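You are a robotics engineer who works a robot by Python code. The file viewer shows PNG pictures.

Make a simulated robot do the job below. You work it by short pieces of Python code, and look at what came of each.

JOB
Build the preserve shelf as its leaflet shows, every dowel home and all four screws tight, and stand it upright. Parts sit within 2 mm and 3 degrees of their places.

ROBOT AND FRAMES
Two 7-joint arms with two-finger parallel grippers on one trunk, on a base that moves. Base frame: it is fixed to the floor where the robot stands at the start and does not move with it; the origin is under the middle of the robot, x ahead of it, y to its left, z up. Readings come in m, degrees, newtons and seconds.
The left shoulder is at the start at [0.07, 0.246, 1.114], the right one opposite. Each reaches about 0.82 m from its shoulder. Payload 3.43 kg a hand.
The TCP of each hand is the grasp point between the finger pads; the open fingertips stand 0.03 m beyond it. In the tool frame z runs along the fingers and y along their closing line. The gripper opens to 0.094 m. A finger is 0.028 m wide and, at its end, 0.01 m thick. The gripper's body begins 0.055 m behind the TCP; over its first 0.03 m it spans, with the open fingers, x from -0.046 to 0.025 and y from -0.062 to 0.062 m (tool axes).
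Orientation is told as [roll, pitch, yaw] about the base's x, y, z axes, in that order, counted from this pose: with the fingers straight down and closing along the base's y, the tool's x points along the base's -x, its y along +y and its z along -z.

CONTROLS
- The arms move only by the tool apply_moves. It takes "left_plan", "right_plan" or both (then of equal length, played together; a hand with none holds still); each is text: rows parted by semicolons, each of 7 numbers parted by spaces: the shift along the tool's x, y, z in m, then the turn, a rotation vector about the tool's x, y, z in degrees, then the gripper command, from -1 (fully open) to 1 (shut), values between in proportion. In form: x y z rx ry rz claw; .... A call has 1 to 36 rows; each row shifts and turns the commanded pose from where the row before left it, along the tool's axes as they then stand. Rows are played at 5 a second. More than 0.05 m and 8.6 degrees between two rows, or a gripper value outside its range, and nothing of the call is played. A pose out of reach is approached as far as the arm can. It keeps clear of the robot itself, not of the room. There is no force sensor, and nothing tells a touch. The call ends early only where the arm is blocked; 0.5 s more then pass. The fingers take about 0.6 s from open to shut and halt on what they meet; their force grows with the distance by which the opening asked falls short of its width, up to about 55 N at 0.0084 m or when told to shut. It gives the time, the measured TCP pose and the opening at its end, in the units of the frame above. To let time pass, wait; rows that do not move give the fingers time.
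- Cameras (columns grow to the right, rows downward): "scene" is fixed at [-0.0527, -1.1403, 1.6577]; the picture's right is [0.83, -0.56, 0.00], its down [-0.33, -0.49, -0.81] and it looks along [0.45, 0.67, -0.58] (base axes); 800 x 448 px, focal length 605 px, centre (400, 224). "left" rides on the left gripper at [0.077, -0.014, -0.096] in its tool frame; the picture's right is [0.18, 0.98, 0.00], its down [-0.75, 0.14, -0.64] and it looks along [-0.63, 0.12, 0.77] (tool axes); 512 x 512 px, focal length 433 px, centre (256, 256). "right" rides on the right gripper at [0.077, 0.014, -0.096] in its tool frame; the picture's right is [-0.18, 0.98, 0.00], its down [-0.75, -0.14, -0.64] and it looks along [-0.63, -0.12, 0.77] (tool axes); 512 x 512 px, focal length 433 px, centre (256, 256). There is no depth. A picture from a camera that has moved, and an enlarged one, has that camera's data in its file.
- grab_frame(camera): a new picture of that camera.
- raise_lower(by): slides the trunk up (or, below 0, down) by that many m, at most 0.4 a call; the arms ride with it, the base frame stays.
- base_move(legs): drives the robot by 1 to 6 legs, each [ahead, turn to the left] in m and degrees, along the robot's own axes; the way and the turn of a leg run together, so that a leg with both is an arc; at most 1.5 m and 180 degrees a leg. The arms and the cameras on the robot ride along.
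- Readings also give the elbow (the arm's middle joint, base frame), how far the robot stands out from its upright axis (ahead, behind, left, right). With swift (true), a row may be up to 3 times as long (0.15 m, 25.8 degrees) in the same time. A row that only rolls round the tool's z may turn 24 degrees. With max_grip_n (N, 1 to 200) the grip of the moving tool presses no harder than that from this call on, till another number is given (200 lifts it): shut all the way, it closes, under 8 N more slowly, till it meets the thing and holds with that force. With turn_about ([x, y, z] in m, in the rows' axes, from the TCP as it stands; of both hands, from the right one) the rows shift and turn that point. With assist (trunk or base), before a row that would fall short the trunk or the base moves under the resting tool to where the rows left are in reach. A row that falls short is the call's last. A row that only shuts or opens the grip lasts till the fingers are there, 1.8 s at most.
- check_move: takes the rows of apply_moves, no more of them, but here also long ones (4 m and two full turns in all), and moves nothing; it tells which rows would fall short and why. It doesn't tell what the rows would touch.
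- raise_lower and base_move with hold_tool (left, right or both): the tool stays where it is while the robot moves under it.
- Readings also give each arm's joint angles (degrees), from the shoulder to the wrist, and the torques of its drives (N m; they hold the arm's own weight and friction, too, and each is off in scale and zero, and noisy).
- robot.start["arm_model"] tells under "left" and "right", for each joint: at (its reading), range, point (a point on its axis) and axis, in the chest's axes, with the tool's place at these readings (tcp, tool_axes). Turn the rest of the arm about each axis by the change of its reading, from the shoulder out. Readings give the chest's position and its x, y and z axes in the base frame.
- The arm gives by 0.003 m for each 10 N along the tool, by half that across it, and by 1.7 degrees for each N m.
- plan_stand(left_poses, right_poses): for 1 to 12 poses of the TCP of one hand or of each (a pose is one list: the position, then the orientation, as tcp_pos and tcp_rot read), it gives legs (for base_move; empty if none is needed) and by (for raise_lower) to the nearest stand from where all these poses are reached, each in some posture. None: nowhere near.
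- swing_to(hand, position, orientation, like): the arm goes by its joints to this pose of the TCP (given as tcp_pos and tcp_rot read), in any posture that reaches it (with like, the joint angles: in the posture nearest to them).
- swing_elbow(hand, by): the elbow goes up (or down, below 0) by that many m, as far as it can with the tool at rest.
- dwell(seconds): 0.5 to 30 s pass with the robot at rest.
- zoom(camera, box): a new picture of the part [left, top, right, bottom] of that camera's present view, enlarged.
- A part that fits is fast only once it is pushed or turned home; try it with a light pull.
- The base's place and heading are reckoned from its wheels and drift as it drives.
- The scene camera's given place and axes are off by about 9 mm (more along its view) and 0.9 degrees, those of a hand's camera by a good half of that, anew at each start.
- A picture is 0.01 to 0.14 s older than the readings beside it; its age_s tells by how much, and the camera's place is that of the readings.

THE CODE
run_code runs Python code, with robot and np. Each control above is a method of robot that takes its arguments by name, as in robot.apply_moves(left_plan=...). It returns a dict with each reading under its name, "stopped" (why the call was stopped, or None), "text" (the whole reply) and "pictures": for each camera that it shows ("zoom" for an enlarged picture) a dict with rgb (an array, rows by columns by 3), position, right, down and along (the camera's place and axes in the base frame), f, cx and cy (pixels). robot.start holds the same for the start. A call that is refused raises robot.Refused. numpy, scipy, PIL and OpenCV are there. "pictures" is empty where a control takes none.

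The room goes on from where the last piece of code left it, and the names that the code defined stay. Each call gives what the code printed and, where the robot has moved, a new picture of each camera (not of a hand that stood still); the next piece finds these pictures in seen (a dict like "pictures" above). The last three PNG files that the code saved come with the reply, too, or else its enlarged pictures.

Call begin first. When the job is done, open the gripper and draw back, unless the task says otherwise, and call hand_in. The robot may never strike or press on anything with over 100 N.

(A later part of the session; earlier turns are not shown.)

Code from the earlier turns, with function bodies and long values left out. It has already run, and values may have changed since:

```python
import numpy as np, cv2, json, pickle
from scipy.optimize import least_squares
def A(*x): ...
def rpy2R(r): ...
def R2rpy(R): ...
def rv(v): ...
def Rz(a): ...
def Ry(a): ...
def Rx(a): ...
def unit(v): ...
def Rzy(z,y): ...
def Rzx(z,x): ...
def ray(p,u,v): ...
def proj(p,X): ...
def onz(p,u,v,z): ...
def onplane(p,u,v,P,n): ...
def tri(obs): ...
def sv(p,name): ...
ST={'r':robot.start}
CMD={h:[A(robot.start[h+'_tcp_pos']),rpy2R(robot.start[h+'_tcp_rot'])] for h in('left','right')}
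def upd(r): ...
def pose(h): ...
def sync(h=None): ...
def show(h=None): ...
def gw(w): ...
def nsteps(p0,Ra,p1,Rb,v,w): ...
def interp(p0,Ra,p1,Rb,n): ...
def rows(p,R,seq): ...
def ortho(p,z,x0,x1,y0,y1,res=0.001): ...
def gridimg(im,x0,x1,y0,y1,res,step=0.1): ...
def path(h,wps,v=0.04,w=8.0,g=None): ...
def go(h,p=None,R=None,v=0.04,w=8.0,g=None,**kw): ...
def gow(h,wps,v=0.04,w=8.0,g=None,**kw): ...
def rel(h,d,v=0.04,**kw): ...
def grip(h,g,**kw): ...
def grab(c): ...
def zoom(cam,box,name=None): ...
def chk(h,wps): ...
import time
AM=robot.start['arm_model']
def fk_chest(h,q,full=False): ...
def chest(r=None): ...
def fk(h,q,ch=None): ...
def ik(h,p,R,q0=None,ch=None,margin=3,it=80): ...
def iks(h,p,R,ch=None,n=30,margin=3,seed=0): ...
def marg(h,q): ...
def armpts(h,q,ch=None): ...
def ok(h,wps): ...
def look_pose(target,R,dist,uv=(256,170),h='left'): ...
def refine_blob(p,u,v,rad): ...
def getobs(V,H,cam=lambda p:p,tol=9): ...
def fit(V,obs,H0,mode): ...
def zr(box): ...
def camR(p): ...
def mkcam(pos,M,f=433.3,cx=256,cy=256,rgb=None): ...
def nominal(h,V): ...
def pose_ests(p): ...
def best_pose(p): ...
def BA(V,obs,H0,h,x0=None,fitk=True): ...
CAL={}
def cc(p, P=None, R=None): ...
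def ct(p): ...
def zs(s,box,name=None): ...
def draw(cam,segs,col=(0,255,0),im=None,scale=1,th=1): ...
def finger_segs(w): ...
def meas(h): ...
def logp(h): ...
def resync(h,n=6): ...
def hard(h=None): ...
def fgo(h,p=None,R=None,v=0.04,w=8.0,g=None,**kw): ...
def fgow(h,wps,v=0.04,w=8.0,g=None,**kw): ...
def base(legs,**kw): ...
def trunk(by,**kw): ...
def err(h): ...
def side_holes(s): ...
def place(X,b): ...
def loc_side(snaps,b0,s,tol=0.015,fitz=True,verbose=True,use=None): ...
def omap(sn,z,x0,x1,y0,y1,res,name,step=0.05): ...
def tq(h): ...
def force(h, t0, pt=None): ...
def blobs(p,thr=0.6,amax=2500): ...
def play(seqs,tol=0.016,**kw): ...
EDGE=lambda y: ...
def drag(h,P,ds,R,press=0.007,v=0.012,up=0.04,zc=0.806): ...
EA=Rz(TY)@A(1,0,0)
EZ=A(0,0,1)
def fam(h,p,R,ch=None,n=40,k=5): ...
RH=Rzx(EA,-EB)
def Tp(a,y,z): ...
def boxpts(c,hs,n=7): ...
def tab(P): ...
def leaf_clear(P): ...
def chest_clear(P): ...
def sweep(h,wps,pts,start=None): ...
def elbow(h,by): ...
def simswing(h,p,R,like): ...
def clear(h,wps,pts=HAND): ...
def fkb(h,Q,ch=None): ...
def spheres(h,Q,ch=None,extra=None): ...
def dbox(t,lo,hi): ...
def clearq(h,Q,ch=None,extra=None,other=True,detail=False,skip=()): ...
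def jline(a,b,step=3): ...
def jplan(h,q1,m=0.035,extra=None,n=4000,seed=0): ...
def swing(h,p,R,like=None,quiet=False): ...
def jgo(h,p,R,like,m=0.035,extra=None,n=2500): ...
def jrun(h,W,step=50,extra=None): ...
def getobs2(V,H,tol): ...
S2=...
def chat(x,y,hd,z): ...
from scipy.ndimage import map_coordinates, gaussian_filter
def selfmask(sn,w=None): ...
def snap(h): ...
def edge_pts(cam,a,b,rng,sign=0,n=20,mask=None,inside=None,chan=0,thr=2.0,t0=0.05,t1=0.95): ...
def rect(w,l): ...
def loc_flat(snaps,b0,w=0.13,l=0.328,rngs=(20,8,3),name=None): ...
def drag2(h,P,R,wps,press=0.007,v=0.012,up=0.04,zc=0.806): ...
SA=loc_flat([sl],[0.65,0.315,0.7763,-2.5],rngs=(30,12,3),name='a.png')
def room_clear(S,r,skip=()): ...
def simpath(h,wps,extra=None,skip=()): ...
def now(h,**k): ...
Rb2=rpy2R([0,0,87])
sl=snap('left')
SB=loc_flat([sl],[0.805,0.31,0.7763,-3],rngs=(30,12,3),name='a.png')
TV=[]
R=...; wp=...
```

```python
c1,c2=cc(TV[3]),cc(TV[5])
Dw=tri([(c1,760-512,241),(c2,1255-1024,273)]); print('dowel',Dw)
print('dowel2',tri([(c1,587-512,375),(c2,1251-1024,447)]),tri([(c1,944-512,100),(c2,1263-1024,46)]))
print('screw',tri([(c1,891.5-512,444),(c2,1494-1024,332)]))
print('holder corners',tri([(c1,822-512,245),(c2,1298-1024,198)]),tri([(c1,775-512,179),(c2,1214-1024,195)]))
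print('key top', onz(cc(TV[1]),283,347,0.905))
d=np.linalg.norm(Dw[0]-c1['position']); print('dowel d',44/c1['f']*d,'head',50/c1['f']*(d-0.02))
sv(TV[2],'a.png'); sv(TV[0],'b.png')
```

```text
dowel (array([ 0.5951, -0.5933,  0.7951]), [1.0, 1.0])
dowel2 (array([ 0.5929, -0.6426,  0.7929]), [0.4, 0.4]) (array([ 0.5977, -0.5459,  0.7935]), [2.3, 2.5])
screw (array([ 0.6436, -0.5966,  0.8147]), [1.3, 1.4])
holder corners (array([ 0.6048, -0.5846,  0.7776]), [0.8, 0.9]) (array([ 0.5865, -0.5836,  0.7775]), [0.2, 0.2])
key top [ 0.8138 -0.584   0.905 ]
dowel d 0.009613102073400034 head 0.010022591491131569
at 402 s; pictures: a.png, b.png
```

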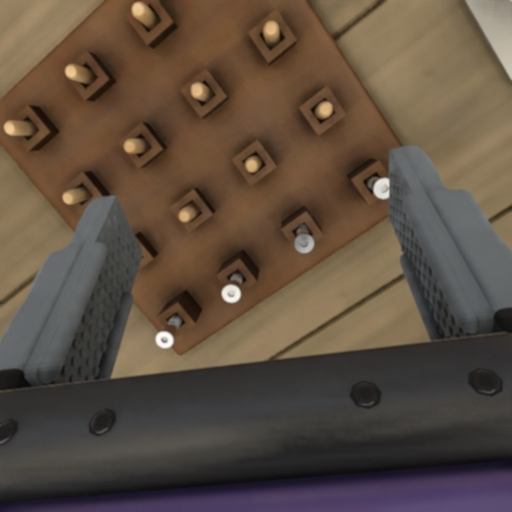

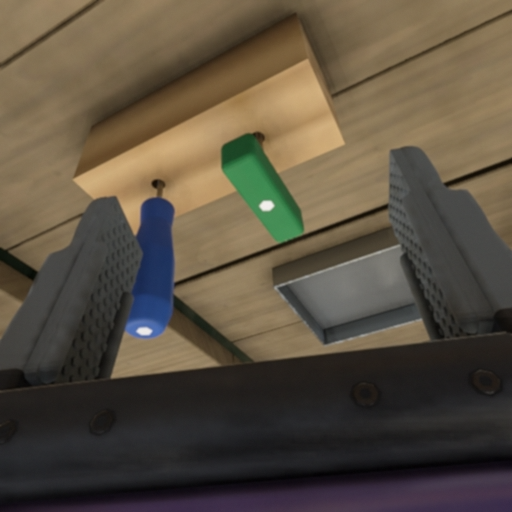

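```python
libD=r'''
Z0={h:fk_chest(h,[0]*7,True) for h in('left','right')}
def rotn(a,th):
    th=np.asarray(th,float)[...,None,None]; K=np.array([[0,-a[2],a[1]],[a[2],0,-a[0]],[-a[1],a[0],0]]); return np.eye(3)+np.sin(th)*K+(1-np.cos(th))*(K@K)
def sp1(a,u,v):
    u=u-(u@a)[...,None]*a; v=v-(v@a)[...,None]*a; return np.arctan2(np.cross(u,v)@a,(u*v).sum(-1))
def dec3(R,a,b,c):
    k=(a@b)*(b@c); p=a@c-k; q=a@np.cross(b,c); d=((R@c)@a-k)/np.hypot(p,q); out=[]
    for s in(1,-1):
        be=np.arctan2(q,p)+s*np.arccos(np.clip(d,-1,1)); B=rotn(b,be); al=sp1(a,B@c,R@c)
        M=np.swapaxes(rotn(a,al)@B,-1,-2)@R; e=unit(np.cross(c,b)); ga=sp1(c,e[None],M@e)
        Q=(np.degrees(np.stack([al,be,ga],-1))+180)%360-180; Q[np.abs(d)>1]=np.nan; out.append(Q)
    return out
def allik(h,p,R,ch=None,n=72):
    c,C=ch or chest(); p=C.T@(A(p)-c); R=C.T@R; p0,T0,pts,ax=Z0[h]; S,E,W0=pts[1],pts[3],pts[5]
    W=p-R[:,2]*0.19; d=np.linalg.norm(W-S); g=np.radians(np.linspace(12,179,200))
    dd=np.linalg.norm(rotn(ax[3],g)@(W0-E)+E-S,axis=1)
    if d>dd.max() or d<dd.min(): return np.zeros((0,7))
    q4=np.interp(-d,-dd,g); R4=rotn(ax[3],q4); u=unit(R4@(W0-E)+E-S); v=unit(W-S); k=np.cross(u,v)
    Rs=rotn(v,np.linspace(0,2*np.pi,n,endpoint=False))@rotn(unit(k),np.arctan2(np.linalg.norm(k),u@v))
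    Rw=np.swapaxes(Rs@R4,1,2)@R@T0.T
    Q=np.concatenate([np.c_[a,np.full(n,np.degrees(q4)),b] for a in dec3(Rs,*ax[:3]) for b in dec3(Rw,*ax[4:])])
    Q=Q[~np.isnan(Q).any(1)]; rg=A(AM[h]['range']); return Q[((Q>=rg[:,0])&(Q<=rg[:,1])).all(1)]
def score(h,p,R,ch,filt=None,skip=('table','tray','tools'),use7=True):
    Q=allik(h,p,R,ch,48)
    if filt is not None and len(Q): Q=Q[filt(Q)]
    if not len(Q): return -99,None
    m=marg(h,Q); m[:,3]=np.minimum(144-Q[:,3],Q[:,3]-25)*2
    if not use7: m=m[:,:6]
    s=np.minimum(m.min(1),clearq(h,Q,ch,other=False,skip=skip)*500); k=s.argmax(); return s[k],Q[k]
'''
open('libD.py','w').write(libD); exec(libD)
p,R=meas('right'); Q=allik('right',p,R); print(len(Q),np.abs(fkb('right',Q)[0]-p).max())
D=rpy2R([0,0,0])
RP={'tray_n':[0.5,-0.54,0.81],'tray_f':[0.6,-0.69,0.81],'screw':[0.645,-0.69,0.835],'h1':[0.485,0.105,0.825],'h2':[0.565,0.103,0.825],'h5':[0.463,-0.11,0.825],'t1':[0.485,0.105,1.17],'t2':[0.565,0.103,1.17],'t5':[0.463,-0.145,1.17],'s1':[0.525,0.104,1.25],'s2':[0.522,-0.036,1.25]}
CU=Rzx(EA,EZ); CD=Rzx(EA,-EZ)
LP={'pick':([0.4,0.31,0.768],RH),'u1':([0.47,0.104,0.94],CU),'u2':([0.47,-0.036,0.94],CU),'d1':([0.5,0.104,0.93],CD),'d2':([0.5,0.0,0.93],CD),'B':([0.66,0.31,0.806],D)}
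res=[]; t=time.time()
for x in (-0.02,0.03,0.08,0.13,0.18):
  for y in (0.05,0,-0.06,-0.12,-0.18):
    for hd in (0,10,20,30):
        ch=chat(x,y,hd,1.22)
        sr_={k:round(score('right',P,D,ch,lambda Q:(Q[:,1]<80)&(Q[:,5]<0),use7=False)[0]) for k,P in RP.items()}
        sl_={k:round(score('left',P,R,ch)[0]) for k,(P,R) in LP.items()}
        res.append((min(min(sr_.values()),min(sl_.values())),x,y,hd,sr_,sl_))
res.sort(key=lambda r:-r[0]); print(time.time()-t)
for r in res[:10]: print(r[:4],list(r[4].values()),list(r[5].values()))
```

```text
130 8.855616957914592e-05
8.151731491088867
(19, 0.13, -0.06, 10) [33, 61, 39, 25, 23, 42, 26, 25, 19, 24, 40] [54, 27, 22, 36, 28, 59]
(11, 0.13, -0.12, 20) [33, 63, 63, 25, 23, 41, 27, 28, 17, 25, 41] [63, 31, 23, 42, 36, 11]
(11, 0.18, -0.18, 20) [27, 59, 55, 11, 12, 40, 13, 15, 13, 11, 41] [63, 22, 22, 32, 32, 45]
(9, 0.18, -0.12, 10) [33, 60, 58, 12, 11, 37, 13, 14, 9, 11, 40] [51, 16, 11, 23, 27, 71]
(8, 0.13, -0.12, 10) [33, 62, 69, 12, 8, 52, 13, 12, 33, 10, 40] [52, 23, 23, 32, 34, 61]
(7, 0.13, -0.06, 0) [33, 44, 8, 12, 7, 53, 13, 10, 36, 10, 39] [42, 20, 22, 28, 29, 75]
(4, 0.18, -0.06, 0) [33, 74, 57, 13, 11, 37, 14, 13, 12, 12, 40] [42, 16, 4, 22, 27, 84]
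(4, 0.18, -0.06, 10) [33, 64, 63, 24, 23, 29, 25, 26, 4, 25, 42] [54, 20, 5, 27, 26, 68]
(3, 0.13, -0.06, 20) [33, 64, 49, 37, 24, 27, 39, 40, 3, 37, 37] [58, 29, 22, 42, 30, 34]
(2, 0.18, -0.12, 20) [33, 62, 59, 24, 23, 31, 25, 28, 2, 25, 40] [64, 22, 14, 31, 28, 54]
at 402 s; pictures: none, as the robot has not moved
```

```python
RP['key']=[0.814,-0.585,0.92]; RP['key2']=[0.814,-0.585,1.0]; LP['B']=([0.64,0.31,0.806],D)
res=[]
for x in (0.12,0.135,0.15,0.165):
  for y in (-0.08,-0.1,-0.12,-0.14):
    for hd in (12,16,20,24):
      for zc in (1.2,1.25):
        ch=chat(x,y,hd,zc)
        sr_={k:round(score('right',P,D,ch,lambda Q:(Q[:,1]<80)&(Q[:,5]<0),use7=False)[0]) for k,P in RP.items()}
        sl_={k:round(score('left',P,R,ch)[0]) for k,(P,R) in LP.items()}
        res.append((min(min(sr_.values()),min(sl_.values())),x,y,hd,zc,sr_,sl_))
res.sort(key=lambda r:-r[0])
for r in res[:8]: print(r[:5],list(r[5].values()),list(r[6].values()))
```

```text
(18, 0.12, -0.14, 20, 1.2) [33, 63, 60, 22, 21, 44, 23, 22, 29, 19, 38, 20, 24] [63, 26, 18, 37, 35, 28]
(17, 0.135, -0.12, 16, 1.25) [33, 67, 66, 19, 17, 55, 22, 22, 17, 20, 44, 19, 24] [61, 38, 34, 48, 42, 49]
(16, 0.12, -0.12, 20, 1.2) [33, 63, 61, 26, 23, 39, 27, 27, 24, 24, 40, 20, 24] [63, 26, 16, 38, 33, 37]
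(16, 0.135, -0.14, 20, 1.25) [33, 66, 65, 20, 18, 54, 23, 24, 16, 22, 44, 20, 24] [61, 41, 35, 52, 45, 19]
(15, 0.135, -0.14, 20, 1.2) [33, 62, 60, 22, 22, 41, 22, 23, 25, 19, 39, 20, 24] [62, 23, 15, 33, 30, 46]
(15, 0.135, -0.14, 24, 1.2) [33, 61, 59, 27, 23, 35, 28, 29, 19, 25, 39, 20, 24] [67, 27, 15, 38, 32, 23]
(14, 0.135, -0.12, 24, 1.2) [33, 61, 59, 31, 24, 29, 32, 33, 14, 30, 40, 20, 24] [64, 27, 14, 38, 29, 33]
(13, 0.12, -0.1, 24, 1.2) [33, 62, 60, 36, 24, 27, 36, 38, 13, 34, 37, 20, 24] [61, 32, 15, 43, 31, 20]
at 402 s; pictures: none, as the robot has not moved
```

```python
fgo('right',[0.66,-0.62,1.1],rpy2R([0,0,0])); print(now('right'))
r=base([[-0.16,0]])
fgo('left',[0.68,0.34,0.98],rpy2R([0,22,-10])); sl=snap('left')
SA=loc_flat([sl],SA,rngs=(12,6,3)); 
R=rpy2R([0,0,-3]); e=Tp(0.07,0.32,0)
drag2('left',SA[:2],R,[[e[0]-0.007,e[1],-0.5]],v=0.015)
fgo('left',[0.78,0.33,1.0],rpy2R([0,15,-10])); sl=snap('left')
SB=loc_flat([sl],SB,rngs=(12,6,3)); e=Tp(0.212,0.32,0)
drag2('left',SB[:2],R,[[e[0]-0.007,e[1],0]],v=0.015)
fgo('left',[0.62,0.36,1.02],rpy2R([0,22,-10])); sl=snap('left')
SA=loc_flat([sl],[*Tp(0.07,0.315,0.7763),-2.8],rngs=(10,6,3)); SB=loc_flat([sl],[*Tp(0.212,0.315,0.7763),-2.8],rngs=(8,5,3),name='a.png'); print(tab(SA[:3]),tab(SB[:3]))
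```

```text
{'leaflet': 0.09, 'table': 0.284, 'tray': 0.242, 'tools': 0.143, 'post': 0.746, 'riser': 0.337, 'bench': 0.284, 'chest': 0.151, 'col': 0.182, 'other': 0.503}
base [0.2351, -0.0016, -0.2]
flat [ 0.6519  0.3106  0.7763 -2.3441] n [ 0 12 10 16] med 0.11
press [-3.1 -0.1 15.9] [-1.8308 -0.3162  7.6584]
 drag [ 3.148  -0.8022  7.509 ] [115.1, -1.0, -13.2, 128.8, -49.0, 21.1, 28.9]
flat [ 0.807   0.3047  0.7763 -2.8885] n [ 0 13 11 19] med 0.19
press [-4.9  1.1 13.6] [-2.0811  0.5778  6.648 ]
 drag [ 2.2342 -0.65    6.338 ] [115.3, 17.6, 2.0, 103.8, -38.1, -15.7, 26.8]
flat [ 0.537   0.316   0.7763 -2.2373] n [ 0 14  4  0] med 0.05
flat [ 0.6775  0.3074  0.7763 -2.8515] n [ 0 15  6 14] med 0.45
[0.0728 0.3201 0.7763] [0.2135 0.3188 0.7763]
at 428 s; pictures: scene, right, left, a.png
```

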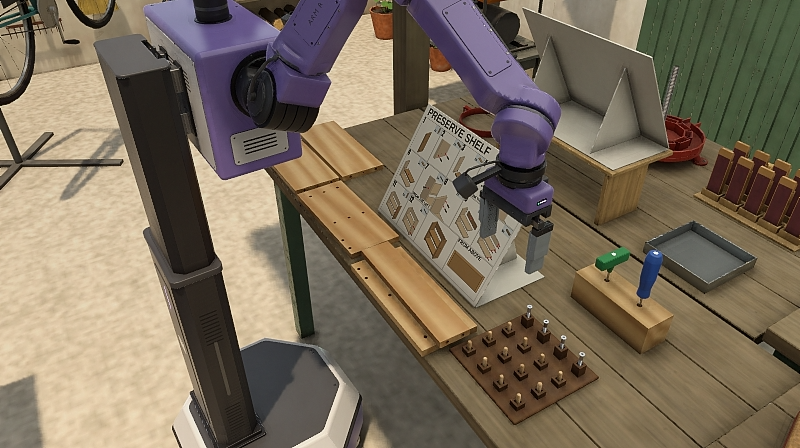

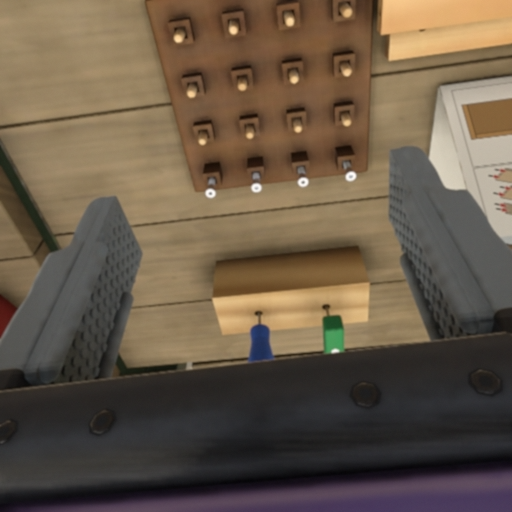

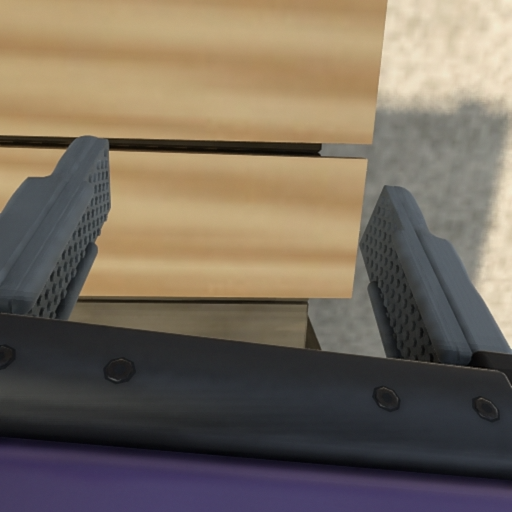

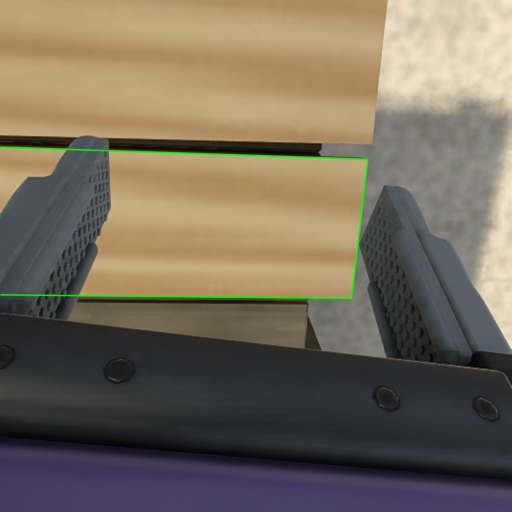

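```python
fgo('right',[0.58,-0.44,1.13],rpy2R([0,0,0])); print(now('right'))
r=base([[0,48.5],[-0.166,0],[0,-28.3]]); show(); print(r['chest position'],r['chest axes'])
```

```text
{'leaflet': 0.164, 'table': 0.316, 'tray': 0.276, 'tools': 0.23, 'post': 0.712, 'riser': 0.375, 'bench': 0.463, 'chest': 0.07, 'col': 0.093, 'other': 0.41}
base [0.1281, -0.1216, 20.6]
left [0.3632 0.3448 1.0204] [0.0, 22.0, 10.0] w 0.094 q [151.4, 27.1, -2.3, 113.1, -14.3, -73.5, 22.5] tq [10.61, -4.2, 4.28, -4.87, 0.18, -0.39, -0.03]
right [ 0.6028 -0.4176  1.129 ] [-0.1, 0.0, 20.3] w 0.0936 q [160.4, -13.9, -46.0, 123.6, 46.5, -65.3, -42.1] tq [9.38, -3.11, -3.02, -6.21, 0.07, -0.06, 0.1]
[0.1285, -0.1223, 1.225] [[0.9376, 0.3477, 0.0001], [-0.3477, 0.9376, -0.0004], [-0.0003, 0.0004, 1.0]]
at 435 s; pictures: scene, right, left
```

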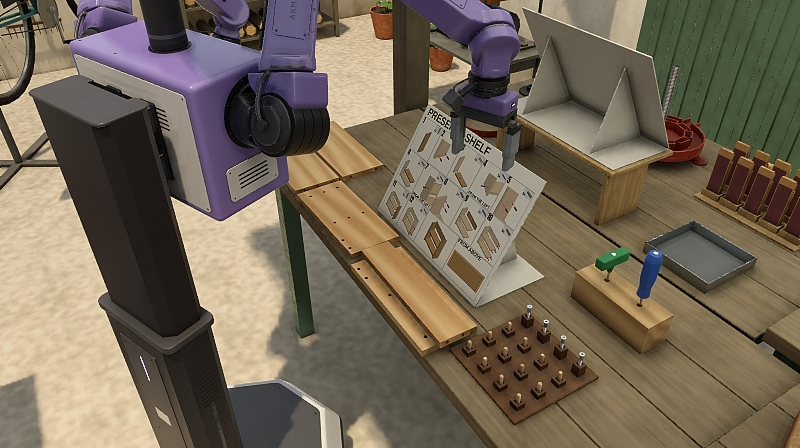

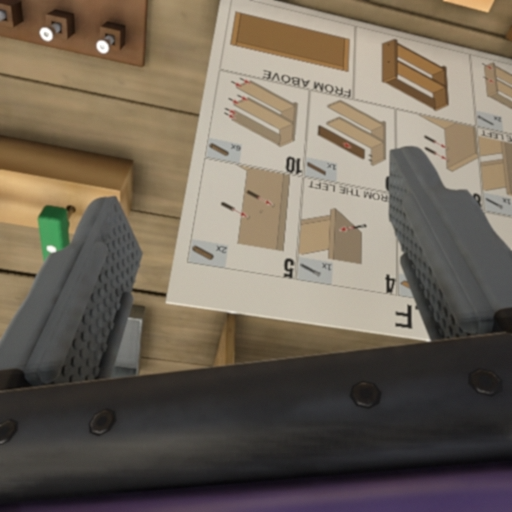

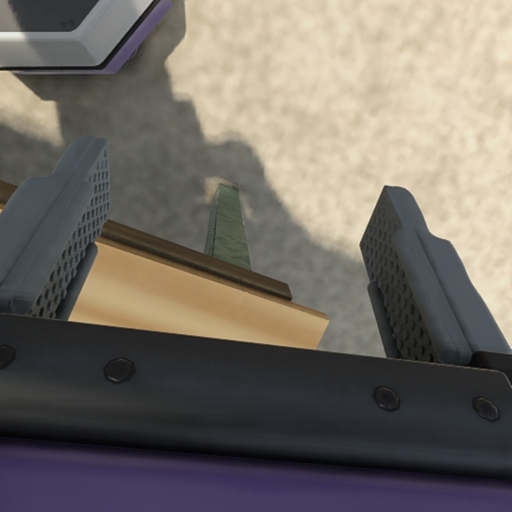

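```python
S2old=S2.copy(); SL=[]
for rp,T,dist in [([0,15,-70],[0.52,0.04,0.776],0.27),([0,15,-20],[0.52,0.04,0.776],0.3)]:
    R=rpy2R(rp); P=look_pose(T,R,dist); fgo('left',P,R); SL.append(snap('left')); loc_side(SL[-1:],S2,-1)
resync('left',3)
S2=loc_side(SL,S2,-1); print(S2-S2old)
fgo('left',[0.45,0.32,0.98],rpy2R([0,0,-10]))
SR=[]
wp=[([0.52,-0.3,1.0],rpy2R([0,0,60]))]; fgow('right',wp)
for rp,T,dist in [([0,5,80],[0.52,0.0,0.776],0.28),([0,10,40],[0.52,0.03,0.776],0.24)]:
    R=rpy2R(rp); P=look_pose(T,R,dist,h='right'); print(simpath('right',[(P,R)])); fgo('right',P,R); SR.append(snap('right')); loc_side(SR[-1:],S2,-1)
resync('right',3); show()
```

```text
side [ 0.5223 -0.0163  0.7769 -0.8826] n 6 rms 0.05
side [ 0.5223 -0.0154  0.7764 -0.7019] n 6 rms 0.04
resync left [ 0.1865 -0.4262 -0.8141] [0.0039 0.0385 0.0933]
side [ 0.5222 -0.0159  0.777  -0.803 ] n 12 rms 0.46
[-0.      0.0018  0.0007  0.4714]
Traceback (most recent call last):
  File "code80", line 9, in <module>
    wp=[([0.52,-0.3,1.0],rpy2R([0,0,60]))]; fgow('right',wp)
                                            ~~~~^^^^^^^^^^^^
RuntimeError: right hand would fall short: row 1 (row 1: joint 4 at its end (1 is at the shoulder); short by 0.021 m and 4.0 degrees; the last pose is in reach with the trunk moved by -0.15 m; with assist the robot looks for a place from which the rows are in reach)
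at 442 s; pictures: scene, left
```

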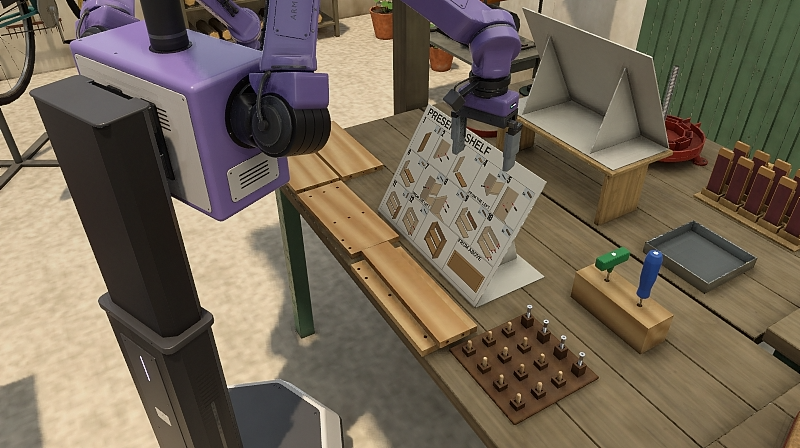

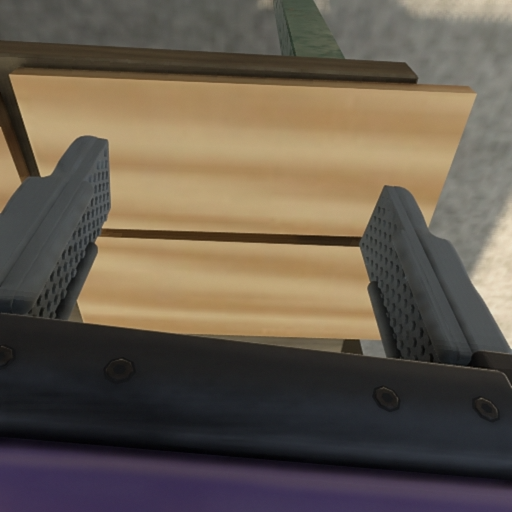

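```python
TY=-2.46; EDGE=lambda y:0.4479+0.043*y
EA=Rz(TY)@A(1,0,0); EB=Rz(TY)@A(0,1,0)
SR=[]
wp=[([0.6,-0.35,1.0],rpy2R([0,0,30])),([0.56,-0.2,0.93],rpy2R([0,0,60]))]; print(simpath('right',wp)); fgow('right',wp)
for rp,T,dist in [([0,5,80],[0.52,0.0,0.776],0.28),([0,10,40],[0.52,0.03,0.776],0.24)]:
    R=rpy2R(rp); P=look_pose(T,R,dist,h='right'); print(simpath('right',[(P,R)])); fgo('right',P,R); SR.append(snap('right')); loc_side(SR[-1:],S2,-1)
resync('right',3); show()
```

```text
{'leaflet': 0.053, 'table': 0.117, 'tray': 0.187, 'tools': 0.184, 'post': 0.648, 'riser': 0.343, 'bench': 0.492, 'chest': 0.065, 'col': 0.096, 'other': 0.384}
{'leaflet': 0.059, 'table': 0.117, 'tray': 0.298, 'tools': 0.349, 'post': 0.54, 'riser': 0.389, 'bench': 0.655, 'chest': 0.045, 'col': 0.095, 'other': 0.22}
side [ 0.5214 -0.0161  0.7773 -0.9302] n 6 rms 0.07
{'leaflet': 0.101, 'table': 0.082, 'tray': 0.427, 'tools': 0.489, 'post': 0.483, 'riser': 0.442, 'bench': 0.698, 'chest': 0.058, 'col': 0.109, 'other': 0.149}
side [ 0.5206 -0.0156  0.7762 -1.0425] n 4 rms 0.03
resync right [-0.1041 -0.8764  0.197 ] [-0.1104  0.0825  0.0665]
left [0.4495 0.3204 0.9799] [0.1, -0.1, -9.9] w 0.094 q [144.7, 31.6, 7.5, 113.7, -37.0, -47.9, 10.7] tq [10.96, -3.34, 5.91, -4.77, 0.19, -0.07, 0.01]
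right [0.5033 0.0253 0.8946] [0.1, 10.2, 40.1] w 0.0936 q [120.6, -14.4, 32.6, 93.2, -15.1, -49.9, 47.6] tq [13.96, 3.62, 2.78, -4.3, 0.21, -0.18, 0.05]
at 450 s; pictures: scene, right
```

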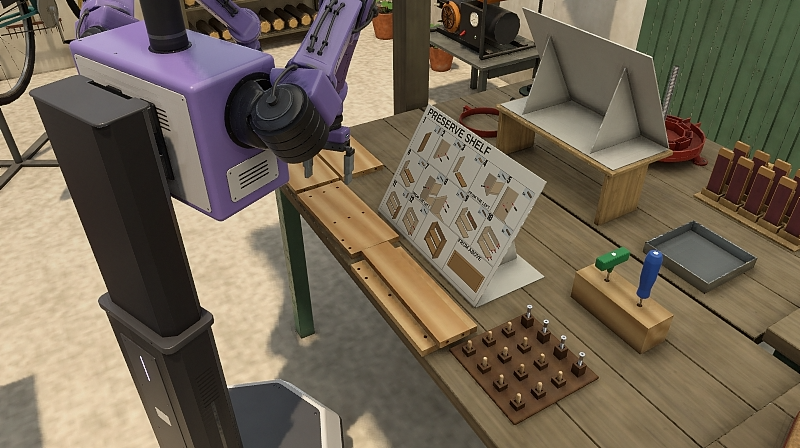

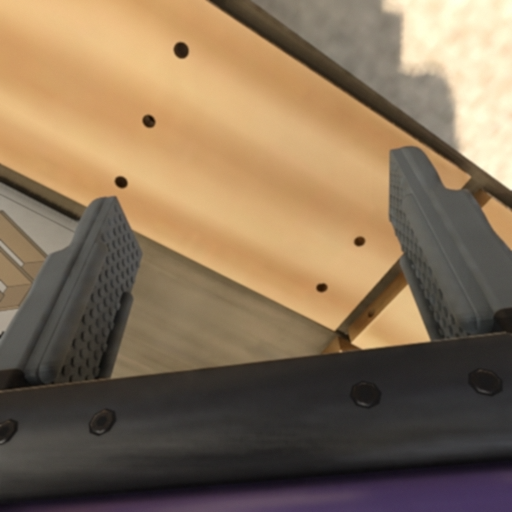

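```python
S2=loc_side(SL+SR,S2,-1)
def dow(i,j): return A(0.5951,-0.5933,0.794)+Rz(-2.9)@A((i-2)*0.048,-(j-1)*0.048,0)
RT=rpy2R([0,0,0])
P=dow(0,0)+[-0.003,0,0]
wp=[([0.55,-0.15,0.88],RT),([0.56,-0.35,0.87],RT),(P+[0,0,0.055],RT)]
print(simpath('right',wp)); fgow('right',wp,g=gw(0.03)); s=snap('right'); show('right')
z=zs(s,[176,90,336,250]); cam=cc(z)
def circ(c,r,n=32,R=np.eye(3)): 
    t=np.linspace(0,2*np.pi,n+1); return A(c)+np.c_[np.cos(t),np.sin(t),0*t]*r@R.T
sv(draw(cam,[circ(dow(0,0),0.003)],scale=2),'a.png')
```

```text
side [ 0.5217 -0.0158  0.7766 -0.9097] n 22 rms 0.78
{'leaflet': 0.052, 'table': 0.036, 'tray': -0.006, 'tools': 0.199, 'post': 0.494, 'riser': 0.397, 'bench': 0.336, 'chest': 0.073, 'col': 0.124, 'other': 0.168}
right [ 0.4994 -0.5404  0.8468] [0.3, 0.2, -0.2] w 0.0302 q [157.3, 51.1, -54.0, 121.6, -52.9, -8.8, 9.4] tq [4.74, -11.26, 0.98, -1.57, 0.02, 0.08, 0.12]
at 454 s; pictures: scene, right, a.png
```

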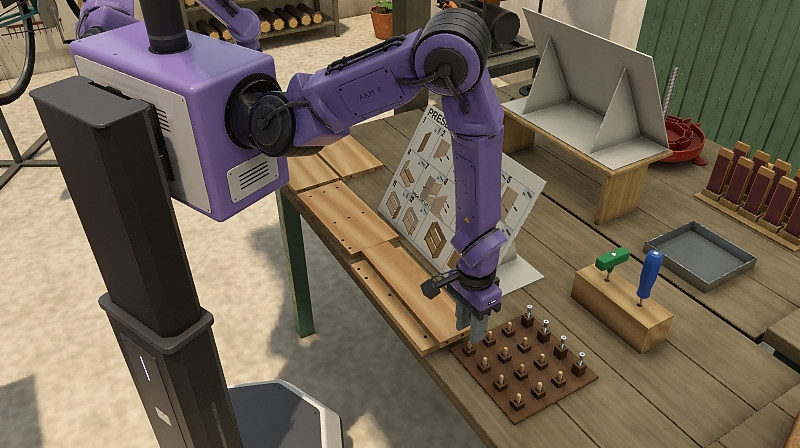

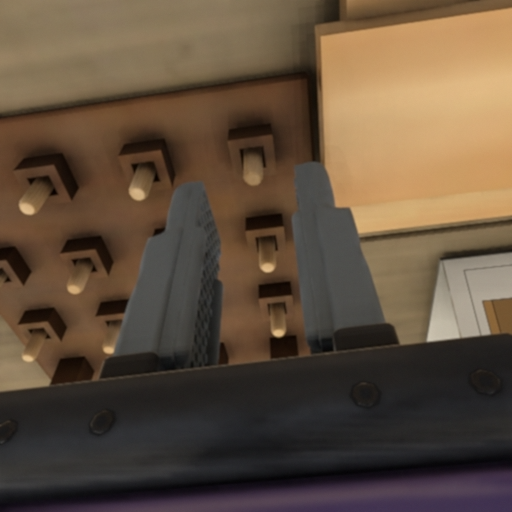

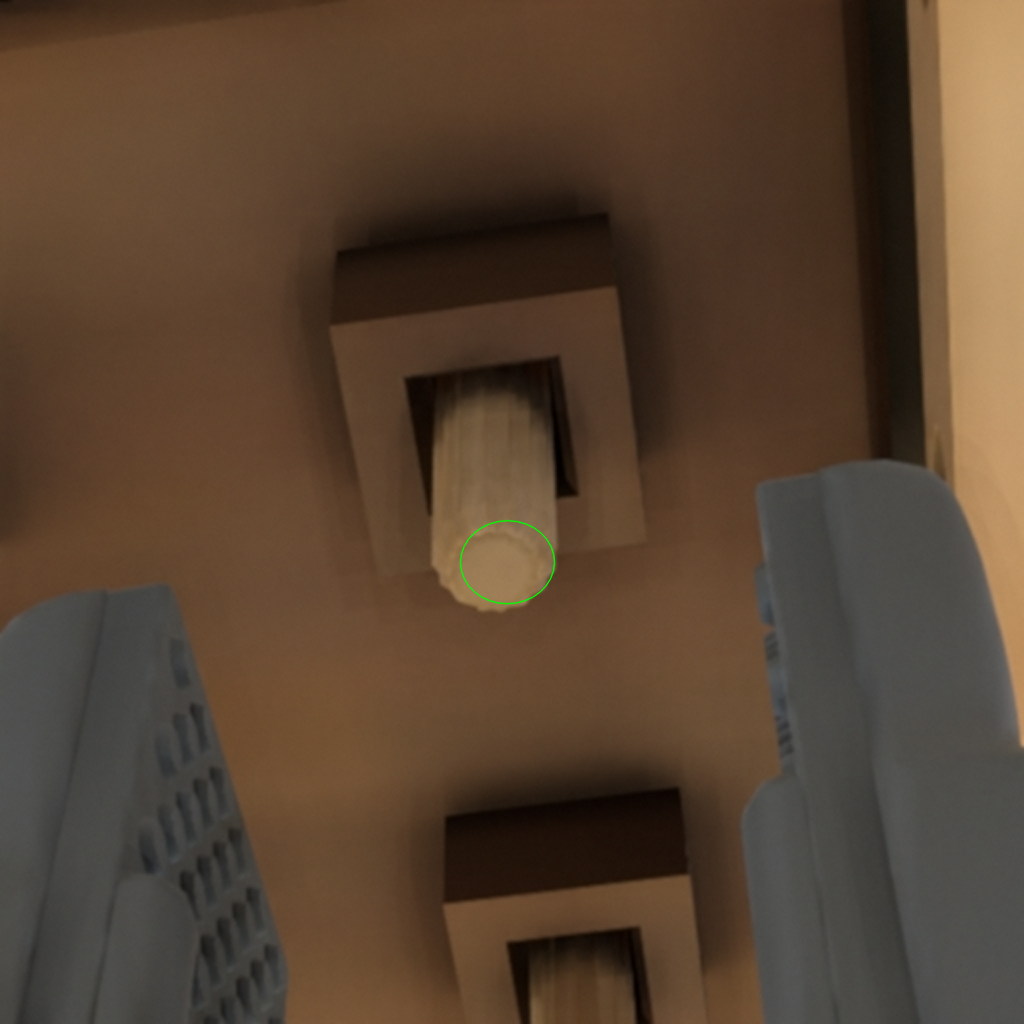

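```python
libE=r'''
def circ(c,r,n=32,R=np.eye(3)): 
    t=np.linspace(0,2*np.pi,n+1); return A(c)+np.c_[np.cos(t),np.sin(t),0*t]*r@R.T
def scan(g,u,nn,rng,sign,thr,wid=2):
    H,W=g.shape; s=np.arange(-rng-1,rng+1.01,0.25); P=u+s[:,None]*nn; d=A(-nn[1],nn[0])
    if P.min()<3 or P[:,0].max()>W-3 or P[:,1].max()>H-3: return None
    pr=np.mean([map_coordinates(g,[(P+d*k)[:,1]-.5,(P+d*k)[:,0]-.5],order=1) for k in range(-wid,wid+1)],0)
    gr=(pr[8:]-pr[:-8])/2; ss=s[4:-4]; gr=np.abs(gr) if sign==0 else gr*sign; k=gr.argmax()
    if gr[k]<thr or k<2 or k>len(gr)-3: return None
    lo=k
    while lo>0 and gr[lo-1]>0.5*gr[k]: lo-=1
    hi=k
    while hi<len(gr)-1 and gr[hi+1]>0.5*gr[k]: hi+=1
    w=gr[lo:hi+1]-0.5*gr[k]; return u+nn*(w@ss[lo:hi+1])/w.sum()
def sil(cam,c,ax,prof,n=40,open_end=True):
    # outline points of a turned body; prof: (distance from c along -ax, radius); gives 3D offsets and inward normals
    ax=unit(ax); R=Rzy(ax,np.cross(ax,[0.3,0.5,0.81]))
    X=np.concatenate([circ(-ax*d,r,72,R)[:-1] for d,r in prof]); ring=np.repeat(np.arange(len(prof)),72)
    uv=proj(cam,X+c); hull=cv2.convexHull(uv.astype(np.float32),returnPoints=False)[:,0]; cen=uv[hull].mean(0)
    L=np.linalg.norm(uv[np.roll(hull,-1)]-uv[hull],axis=1); cs=np.r_[0,np.cumsum(L)]; out=[]
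    for s in np.linspace(0,cs[-1],n,endpoint=False):
        k=min(np.searchsorted(cs,s,'right')-1,len(hull)-1); i,j=hull[k],hull[(k+1)%len(hull)]; t=(s-cs[k])/max(L[k],1e-9)
        if open_end and ring[i]==ring[j]==len(prof)-1: continue
        d=unit(uv[j]-uv[i]); nn=A(-d[1],d[0]); nn=nn if (cen-uv[i])@nn>0 else -nn
        out.append((X[i]*(1-t)+X[j]*t,nn))
    return out
DPROF=[(0,0.0029),(0.0012,0.0039),(0.009,0.0039)]
def fit_round(cams,c0,ax,prof,free,rngs=(0.003,0.001,0.0005),sign=1,chan=1,thr=1.5,open_end=True,masks=None,n=48,feat=None):
    c=A(c0); free=np.atleast_2d(A(free))
    G=[gaussian_filter((cam['rgb'][...,chan].astype(float) if feat is None else feat(cam['rgb'].astype(float))),1.0) for cam in cams]
    for rng in rngs:
        obs=[]
        for k,(cam,g) in enumerate(zip(cams,G)):
            px=cam['f']/np.linalg.norm(c-cam['position'])
            for X,nn in sil(cam,c,ax,prof,n,open_end):
                u=proj(cam,X+c)
                if masks is not None and masks[k] is not None and masks[k][int(np.clip(u[1],0,511)),int(np.clip(u[0],0,511))]: continue
                e=scan(g,u,nn,max(2.5,rng*px),sign,thr)
                if e is not None: obs.append((cam,X,e,nn,px))
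        if len(obs)<6: raise RuntimeError('no outline')
        f=lambda x:np.r_[[(proj(cam,X+c+x@free*1e-3)-e)@nn/px*1e3 for cam,X,e,nn,px in obs],x*0.02]
        r=least_squares(f,np.zeros(len(free)),loss='cauchy',f_scale=0.15 if rng<0.002 else 0.4); c=c+r.x@free*1e-3
    return c,len(obs),float(np.median(np.abs(r.fun[:len(obs)])).round(2))
def draw_round(cam,c,ax,prof,im=None,col=(0,255,0)):
    im=np.ascontiguousarray(cam['rgb'].copy() if im is None else im)
    for X,nn in sil(cam,c,ax,prof,50): cv2.circle(im,tuple(((proj(cam,X+c)-.5)*16).round().astype(int)),12,col,-1,cv2.LINE_AA,4)
    return im
def zat(s,X,half=45,name=None):
    u=np.clip(proj(cc(s),X),half,512-half); return zs(s,[u[0]-half,u[1]-half,u[0]+half,u[1]+half],name)
XY=[[1,0,0],[0,1,0]]
def totool(s,X):
    P,R=best_pose(s); return R.T@(A(X)-P)
def nudge(h,d,v=0.004,**kw): return go(h,CMD[h][0]+A(d),None,v,**kw)
'''
open('libE.py','w').write(libE); exec(libE)
z=zat(s,dow(0,0)); c,n,m=fit_round([cc(z)],dow(0,0),EZ,DPROF,XY); print(c,n,m,totool(s,c))
a=draw_round(cc(z),c,EZ,DPROF)
t=totool(s,c); d=CMD['right'][1]@A(t[0],t[1],t[2]-0.04); nudge('right',d,g=gw(0.022))
s=snap('right'); z=zat(s,c); c2,n,m=fit_round([cc(z)],c,EZ,DPROF,XY); print(c2,n,m,totool(s,c2))
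sv(np.concatenate([a,draw_round(cc(z),c2,EZ,DPROF)],1),'a.png')
```

```text
[ 0.5018 -0.5414  0.794 ] 31 0.09 [-0.0022 -0.0013  0.0532]
[ 0.5019 -0.5414  0.794 ] 30 0.11 [-0.0013 -0.      0.0405]
at 456 s; pictures: scene, right, a.png
```

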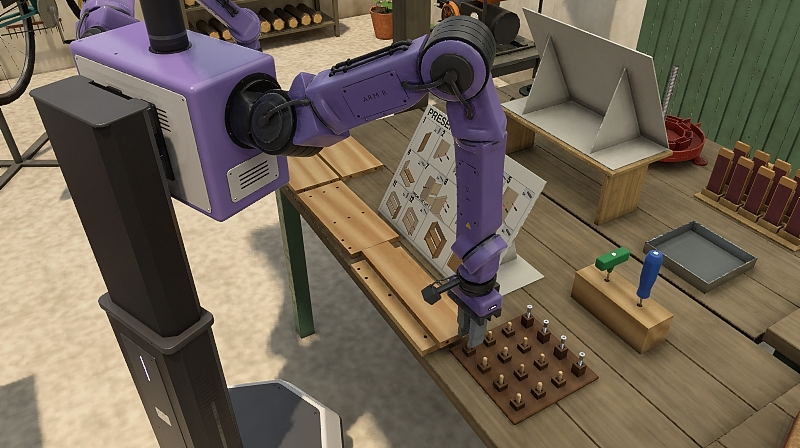

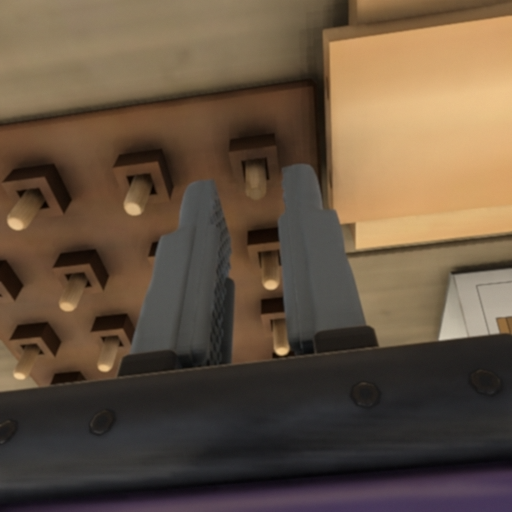

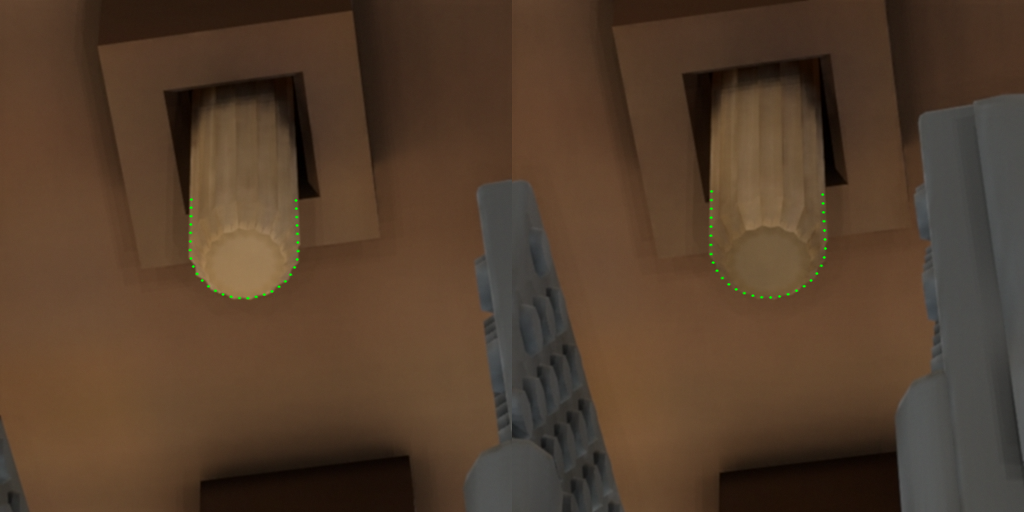

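```python
t=totool(s,c2); nudge('right',CMD['right'][1]@A(t[0],t[1],t[2]-0.018),v=0.006)
p,R=meas('right'); print(R.T@(c2-p))
grip('right',1,max_grip_n=200); go('right'); print(ST['r']['right_width'],err('right'))
t0=tq('right'); nudge('right',[0,0,0.025],v=0.005); print(force('right',t0)[0]); nudge('right',[0,0,0.04],v=0.02)
s=snap('right'); z=zs(s,[210,130,310,230]); 
sv(draw_round(ct(z),A(0,0,0.048),EZ,DPROF),'a.png'); zoom('scene',[440,280,520,360],'b.png')
```

```text
[-0.0016 -0.0004  0.0179]
0.0058 (array([-1.4092,  1.1306, -1.395 ]), array([ 0.0077, -0.2043, -0.1274]))
[-0.3 -2.  -2.7]
at 461 s; pictures: scene, right, a.png, b.png
```

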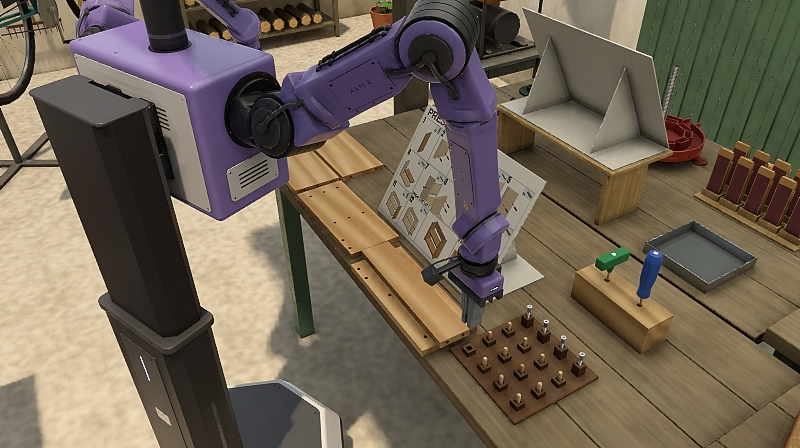

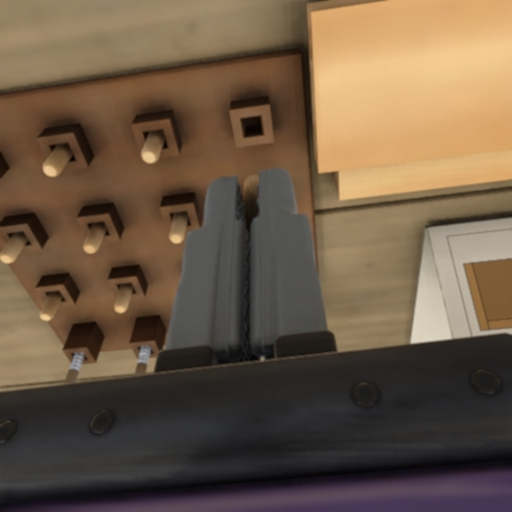

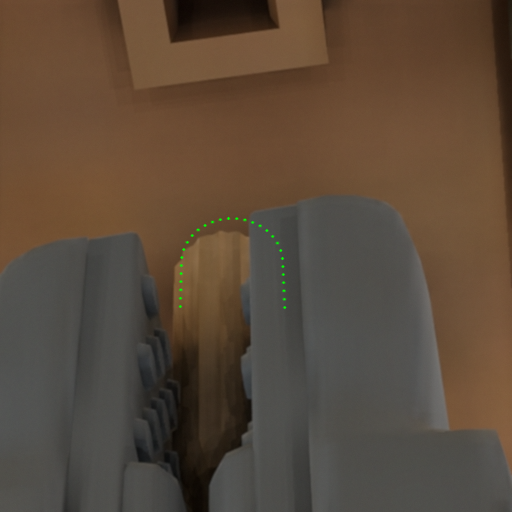

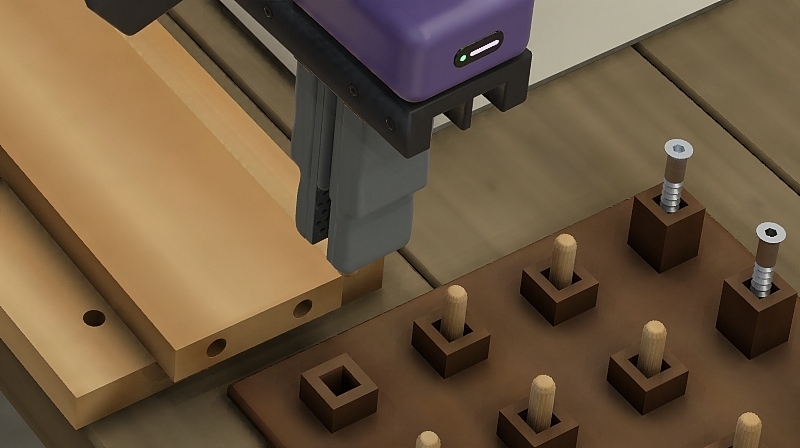

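```python
def look_pose(target,R,dist,uv=(256,170),h='left'):
    c,M=CAL[h]; d=unit(M@A((uv[0]-256)/433,(uv[1]-256)/433,1)); return A(target)-R@(c+d*dist)
HOL=place(side_holes(-1),S2); print(HOL)
H=HOL[2]
wp=[([0.56,-0.35,0.88],RT),([0.55,-0.12,0.88],RT),(H+[0,0,0.08],RT)]
print(simpath('right',wp)); fgow('right',wp); fgo('right',H+[0,0,0.048+0.012],RT,v=0.01); show('right')
RLv=rpy2R([0,-30,-90]); PL=look_pose(H+[0,0,0.012],RLv,0.29,(256,190)); print(PL)
print(simpath('left',[(PL,RLv)])); fgo('left',PL,RLv); show('left')
sl=snap('left'); sr=snap('right')
zl=zat(sl,H+[0,0,0.012],45); zr_=zat(sr,H+[0,0,0.006],50)
sv(np.concatenate([zl['rgb'],zr_['rgb']],1),'a.png')
```

```text
[[ 0.4837  0.1069  0.7766]
 [ 0.5236  0.1062  0.7766]
 [ 0.5636  0.1056  0.7766]
 [ 0.4814 -0.0331  0.7766]
 [ 0.5214 -0.0338  0.7766]
 [ 0.5614 -0.0344  0.7766]
 [ 0.4633 -0.1068  0.7766]
 [ 0.4627 -0.1428  0.7766]]
{'leaflet': 0.058, 'table': 0.044, 'tray': 0.023, 'tools': 0.198, 'post': 0.405, 'riser': 0.397, 'bench': 0.352, 'chest': 0.06, 'col': 0.115, 'other': 0.109}
right [0.562  0.1069 0.8363] [0.2, 0.2, -0.2] w 0.0058 q [99.5, -16.6, 35.4, 66.2, -33.6, -53.2, 94.8] tq [15.6, 1.21, 3.87, -4.08, 0.0, 0.11, 0.1]
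[0.5476 0.2332 0.88  ]
{'leaflet': 0.216, 'table': 0.069, 'tray': 0.719, 'tools': 0.761, 'post': 0.342, 'riser': 0.419, 'bench': 1.158, 'chest': 0.175, 'col': 0.21, 'other': 0.031}
left [0.5474 0.2341 0.8807] [-0.1, -30.2, -90.1] w 0.094 q [95.4, 40.6, 50.9, 81.1, -24.7, -62.8, -79.9] tq [14.16, -0.24, 9.28, -2.53, 0.67, -0.03, -0.03]
at 469 s; pictures: scene, right, left, a.png
```

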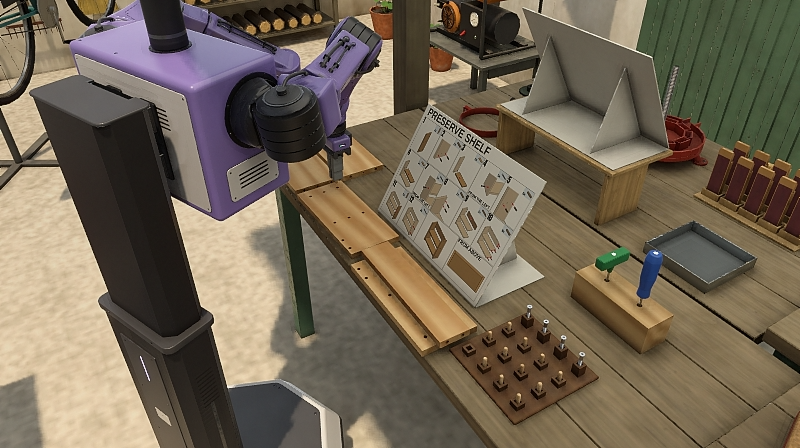

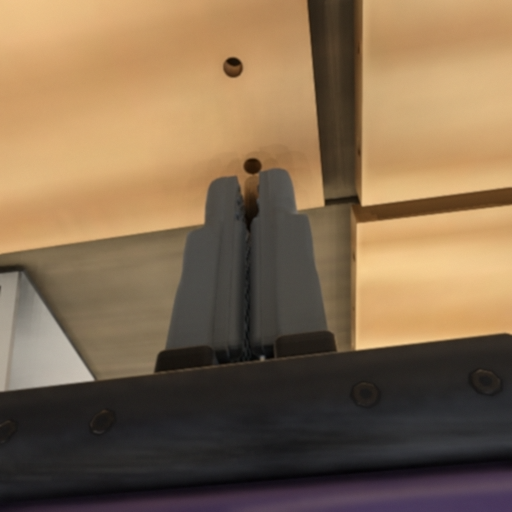

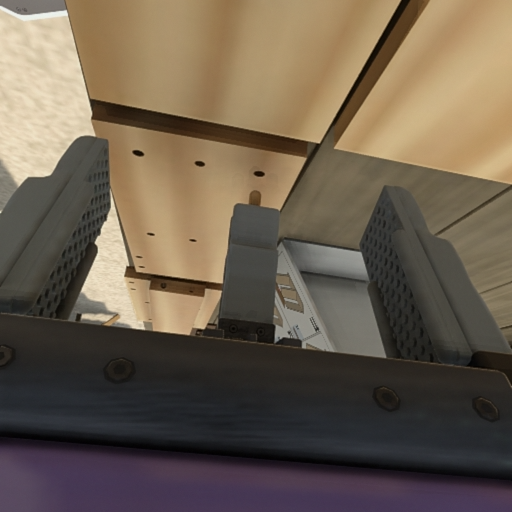

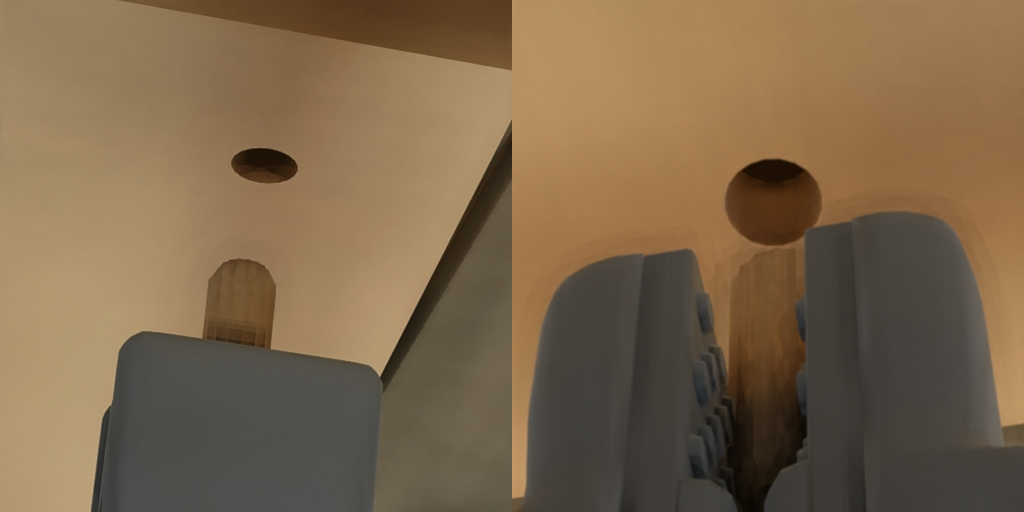

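```python
def fit_hole(z,H,r=0.004,ax=EZ,free=XY,rngs=(0.003,0.001,0.0005),cam=None):
    cam=cam or cc(z)
    return fit_round([cam],H,ax,[(0,r)],free,rngs,sign=-1,chan=0,open_end=False,masks=[selfmask(z) if rngs[0]>1 else None],thr=2.5)
DT=A(-0.0013,-0.0006,0.048)
def dowel_off(H,DT,pic=None,prof=DPROF,r=0.004):
    sl=snap('left'); sr=snap('right'); P,R=best_pose(sr); tip=P+R@DT
    zl=zat(sl,(H+tip)/2,43); zr_=zat(sr,H,43)
    HR,n1,m1=fit_hole(zr_,H,r); HL,n2,m2=fit_hole(zl,H,r)
    tipL=tip+(HL-HR); v=unit((tipL-cc(zl)['position'])*[1,1,0]); u=np.cross(v,EZ)
    DL,n3,m3=fit_round([cc(zl)],tipL,R[:,2],prof,[u,EZ],sign=0,chan=0)
    off=HL-DL
    print('HR',HR,'HL',HL,'off mm',off*1000,'tip in tool',R.T@(DL-(HL-HR)-P)*1000,(n1,m1,n2,m2,n3,m3))
    if pic: sv(np.concatenate([draw_round(cc(zl),DL,R[:,2],prof,draw_round(cc(zl),HL,EZ,[(0,r)])),draw_round(cc(zr_),tip,R[:,2],prof,draw_round(cc(zr_),HR,EZ,[(0,r)]))],1),pic)
    return off
for k in range(4):
    off=dowel_off(H,DT,'a.png')
    nudge('right',[off[0],off[1],0]); print('   cmd',CMD['right'][0],err('right')[0])
```

```text
HR [0.5623 0.1063 0.7766] HL [0.5635 0.1057 0.7766] off mm [  1.1394  -0.1922 -15.0876] tip in tool [ 1.0654 -0.8579 44.4724] (46, 0.06, 48, 0.05, 29, 0.07)
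   cmd [0.5648 0.1054 0.8366] [-0.2033  0.7184 -0.4287]
HR [0.5641 0.1055 0.7766] HL [0.5642 0.1051 0.7766] off mm [  0.5815   0.1907 -15.2525] tip in tool [ 1.0257 -0.86   43.9368] (48, 0.07, 48, 0.05, 25, 0.06)
   cmd [0.5654 0.1056 0.8366] [-0.3632  0.9545  0.0791]
HR [0.5632 0.1054 0.7766] HL [0.5643 0.1053 0.7766] off mm [ -0.9697  -0.0495 -14.3468] tip in tool [ 0.8564 -0.8571 45.5991] (48, 0.05, 48, 0.05, 35, 0.06)
   cmd [0.5644 0.1055 0.8366] [-0.5141  0.9458 -0.0071]
HR [0.5629 0.1058 0.7766] HL [0.5643 0.1052 0.7766] off mm [  0.1662  -0.0159 -15.0361] tip in tool [ 1.0005 -0.8654 45.0796] (48, 0.06, 48, 0.05, 29, 0.06)
   cmd [0.5646 0.1055 0.8366] [-0.8034  0.907   0.2515]
at 471 s; pictures: scene, a.png
```

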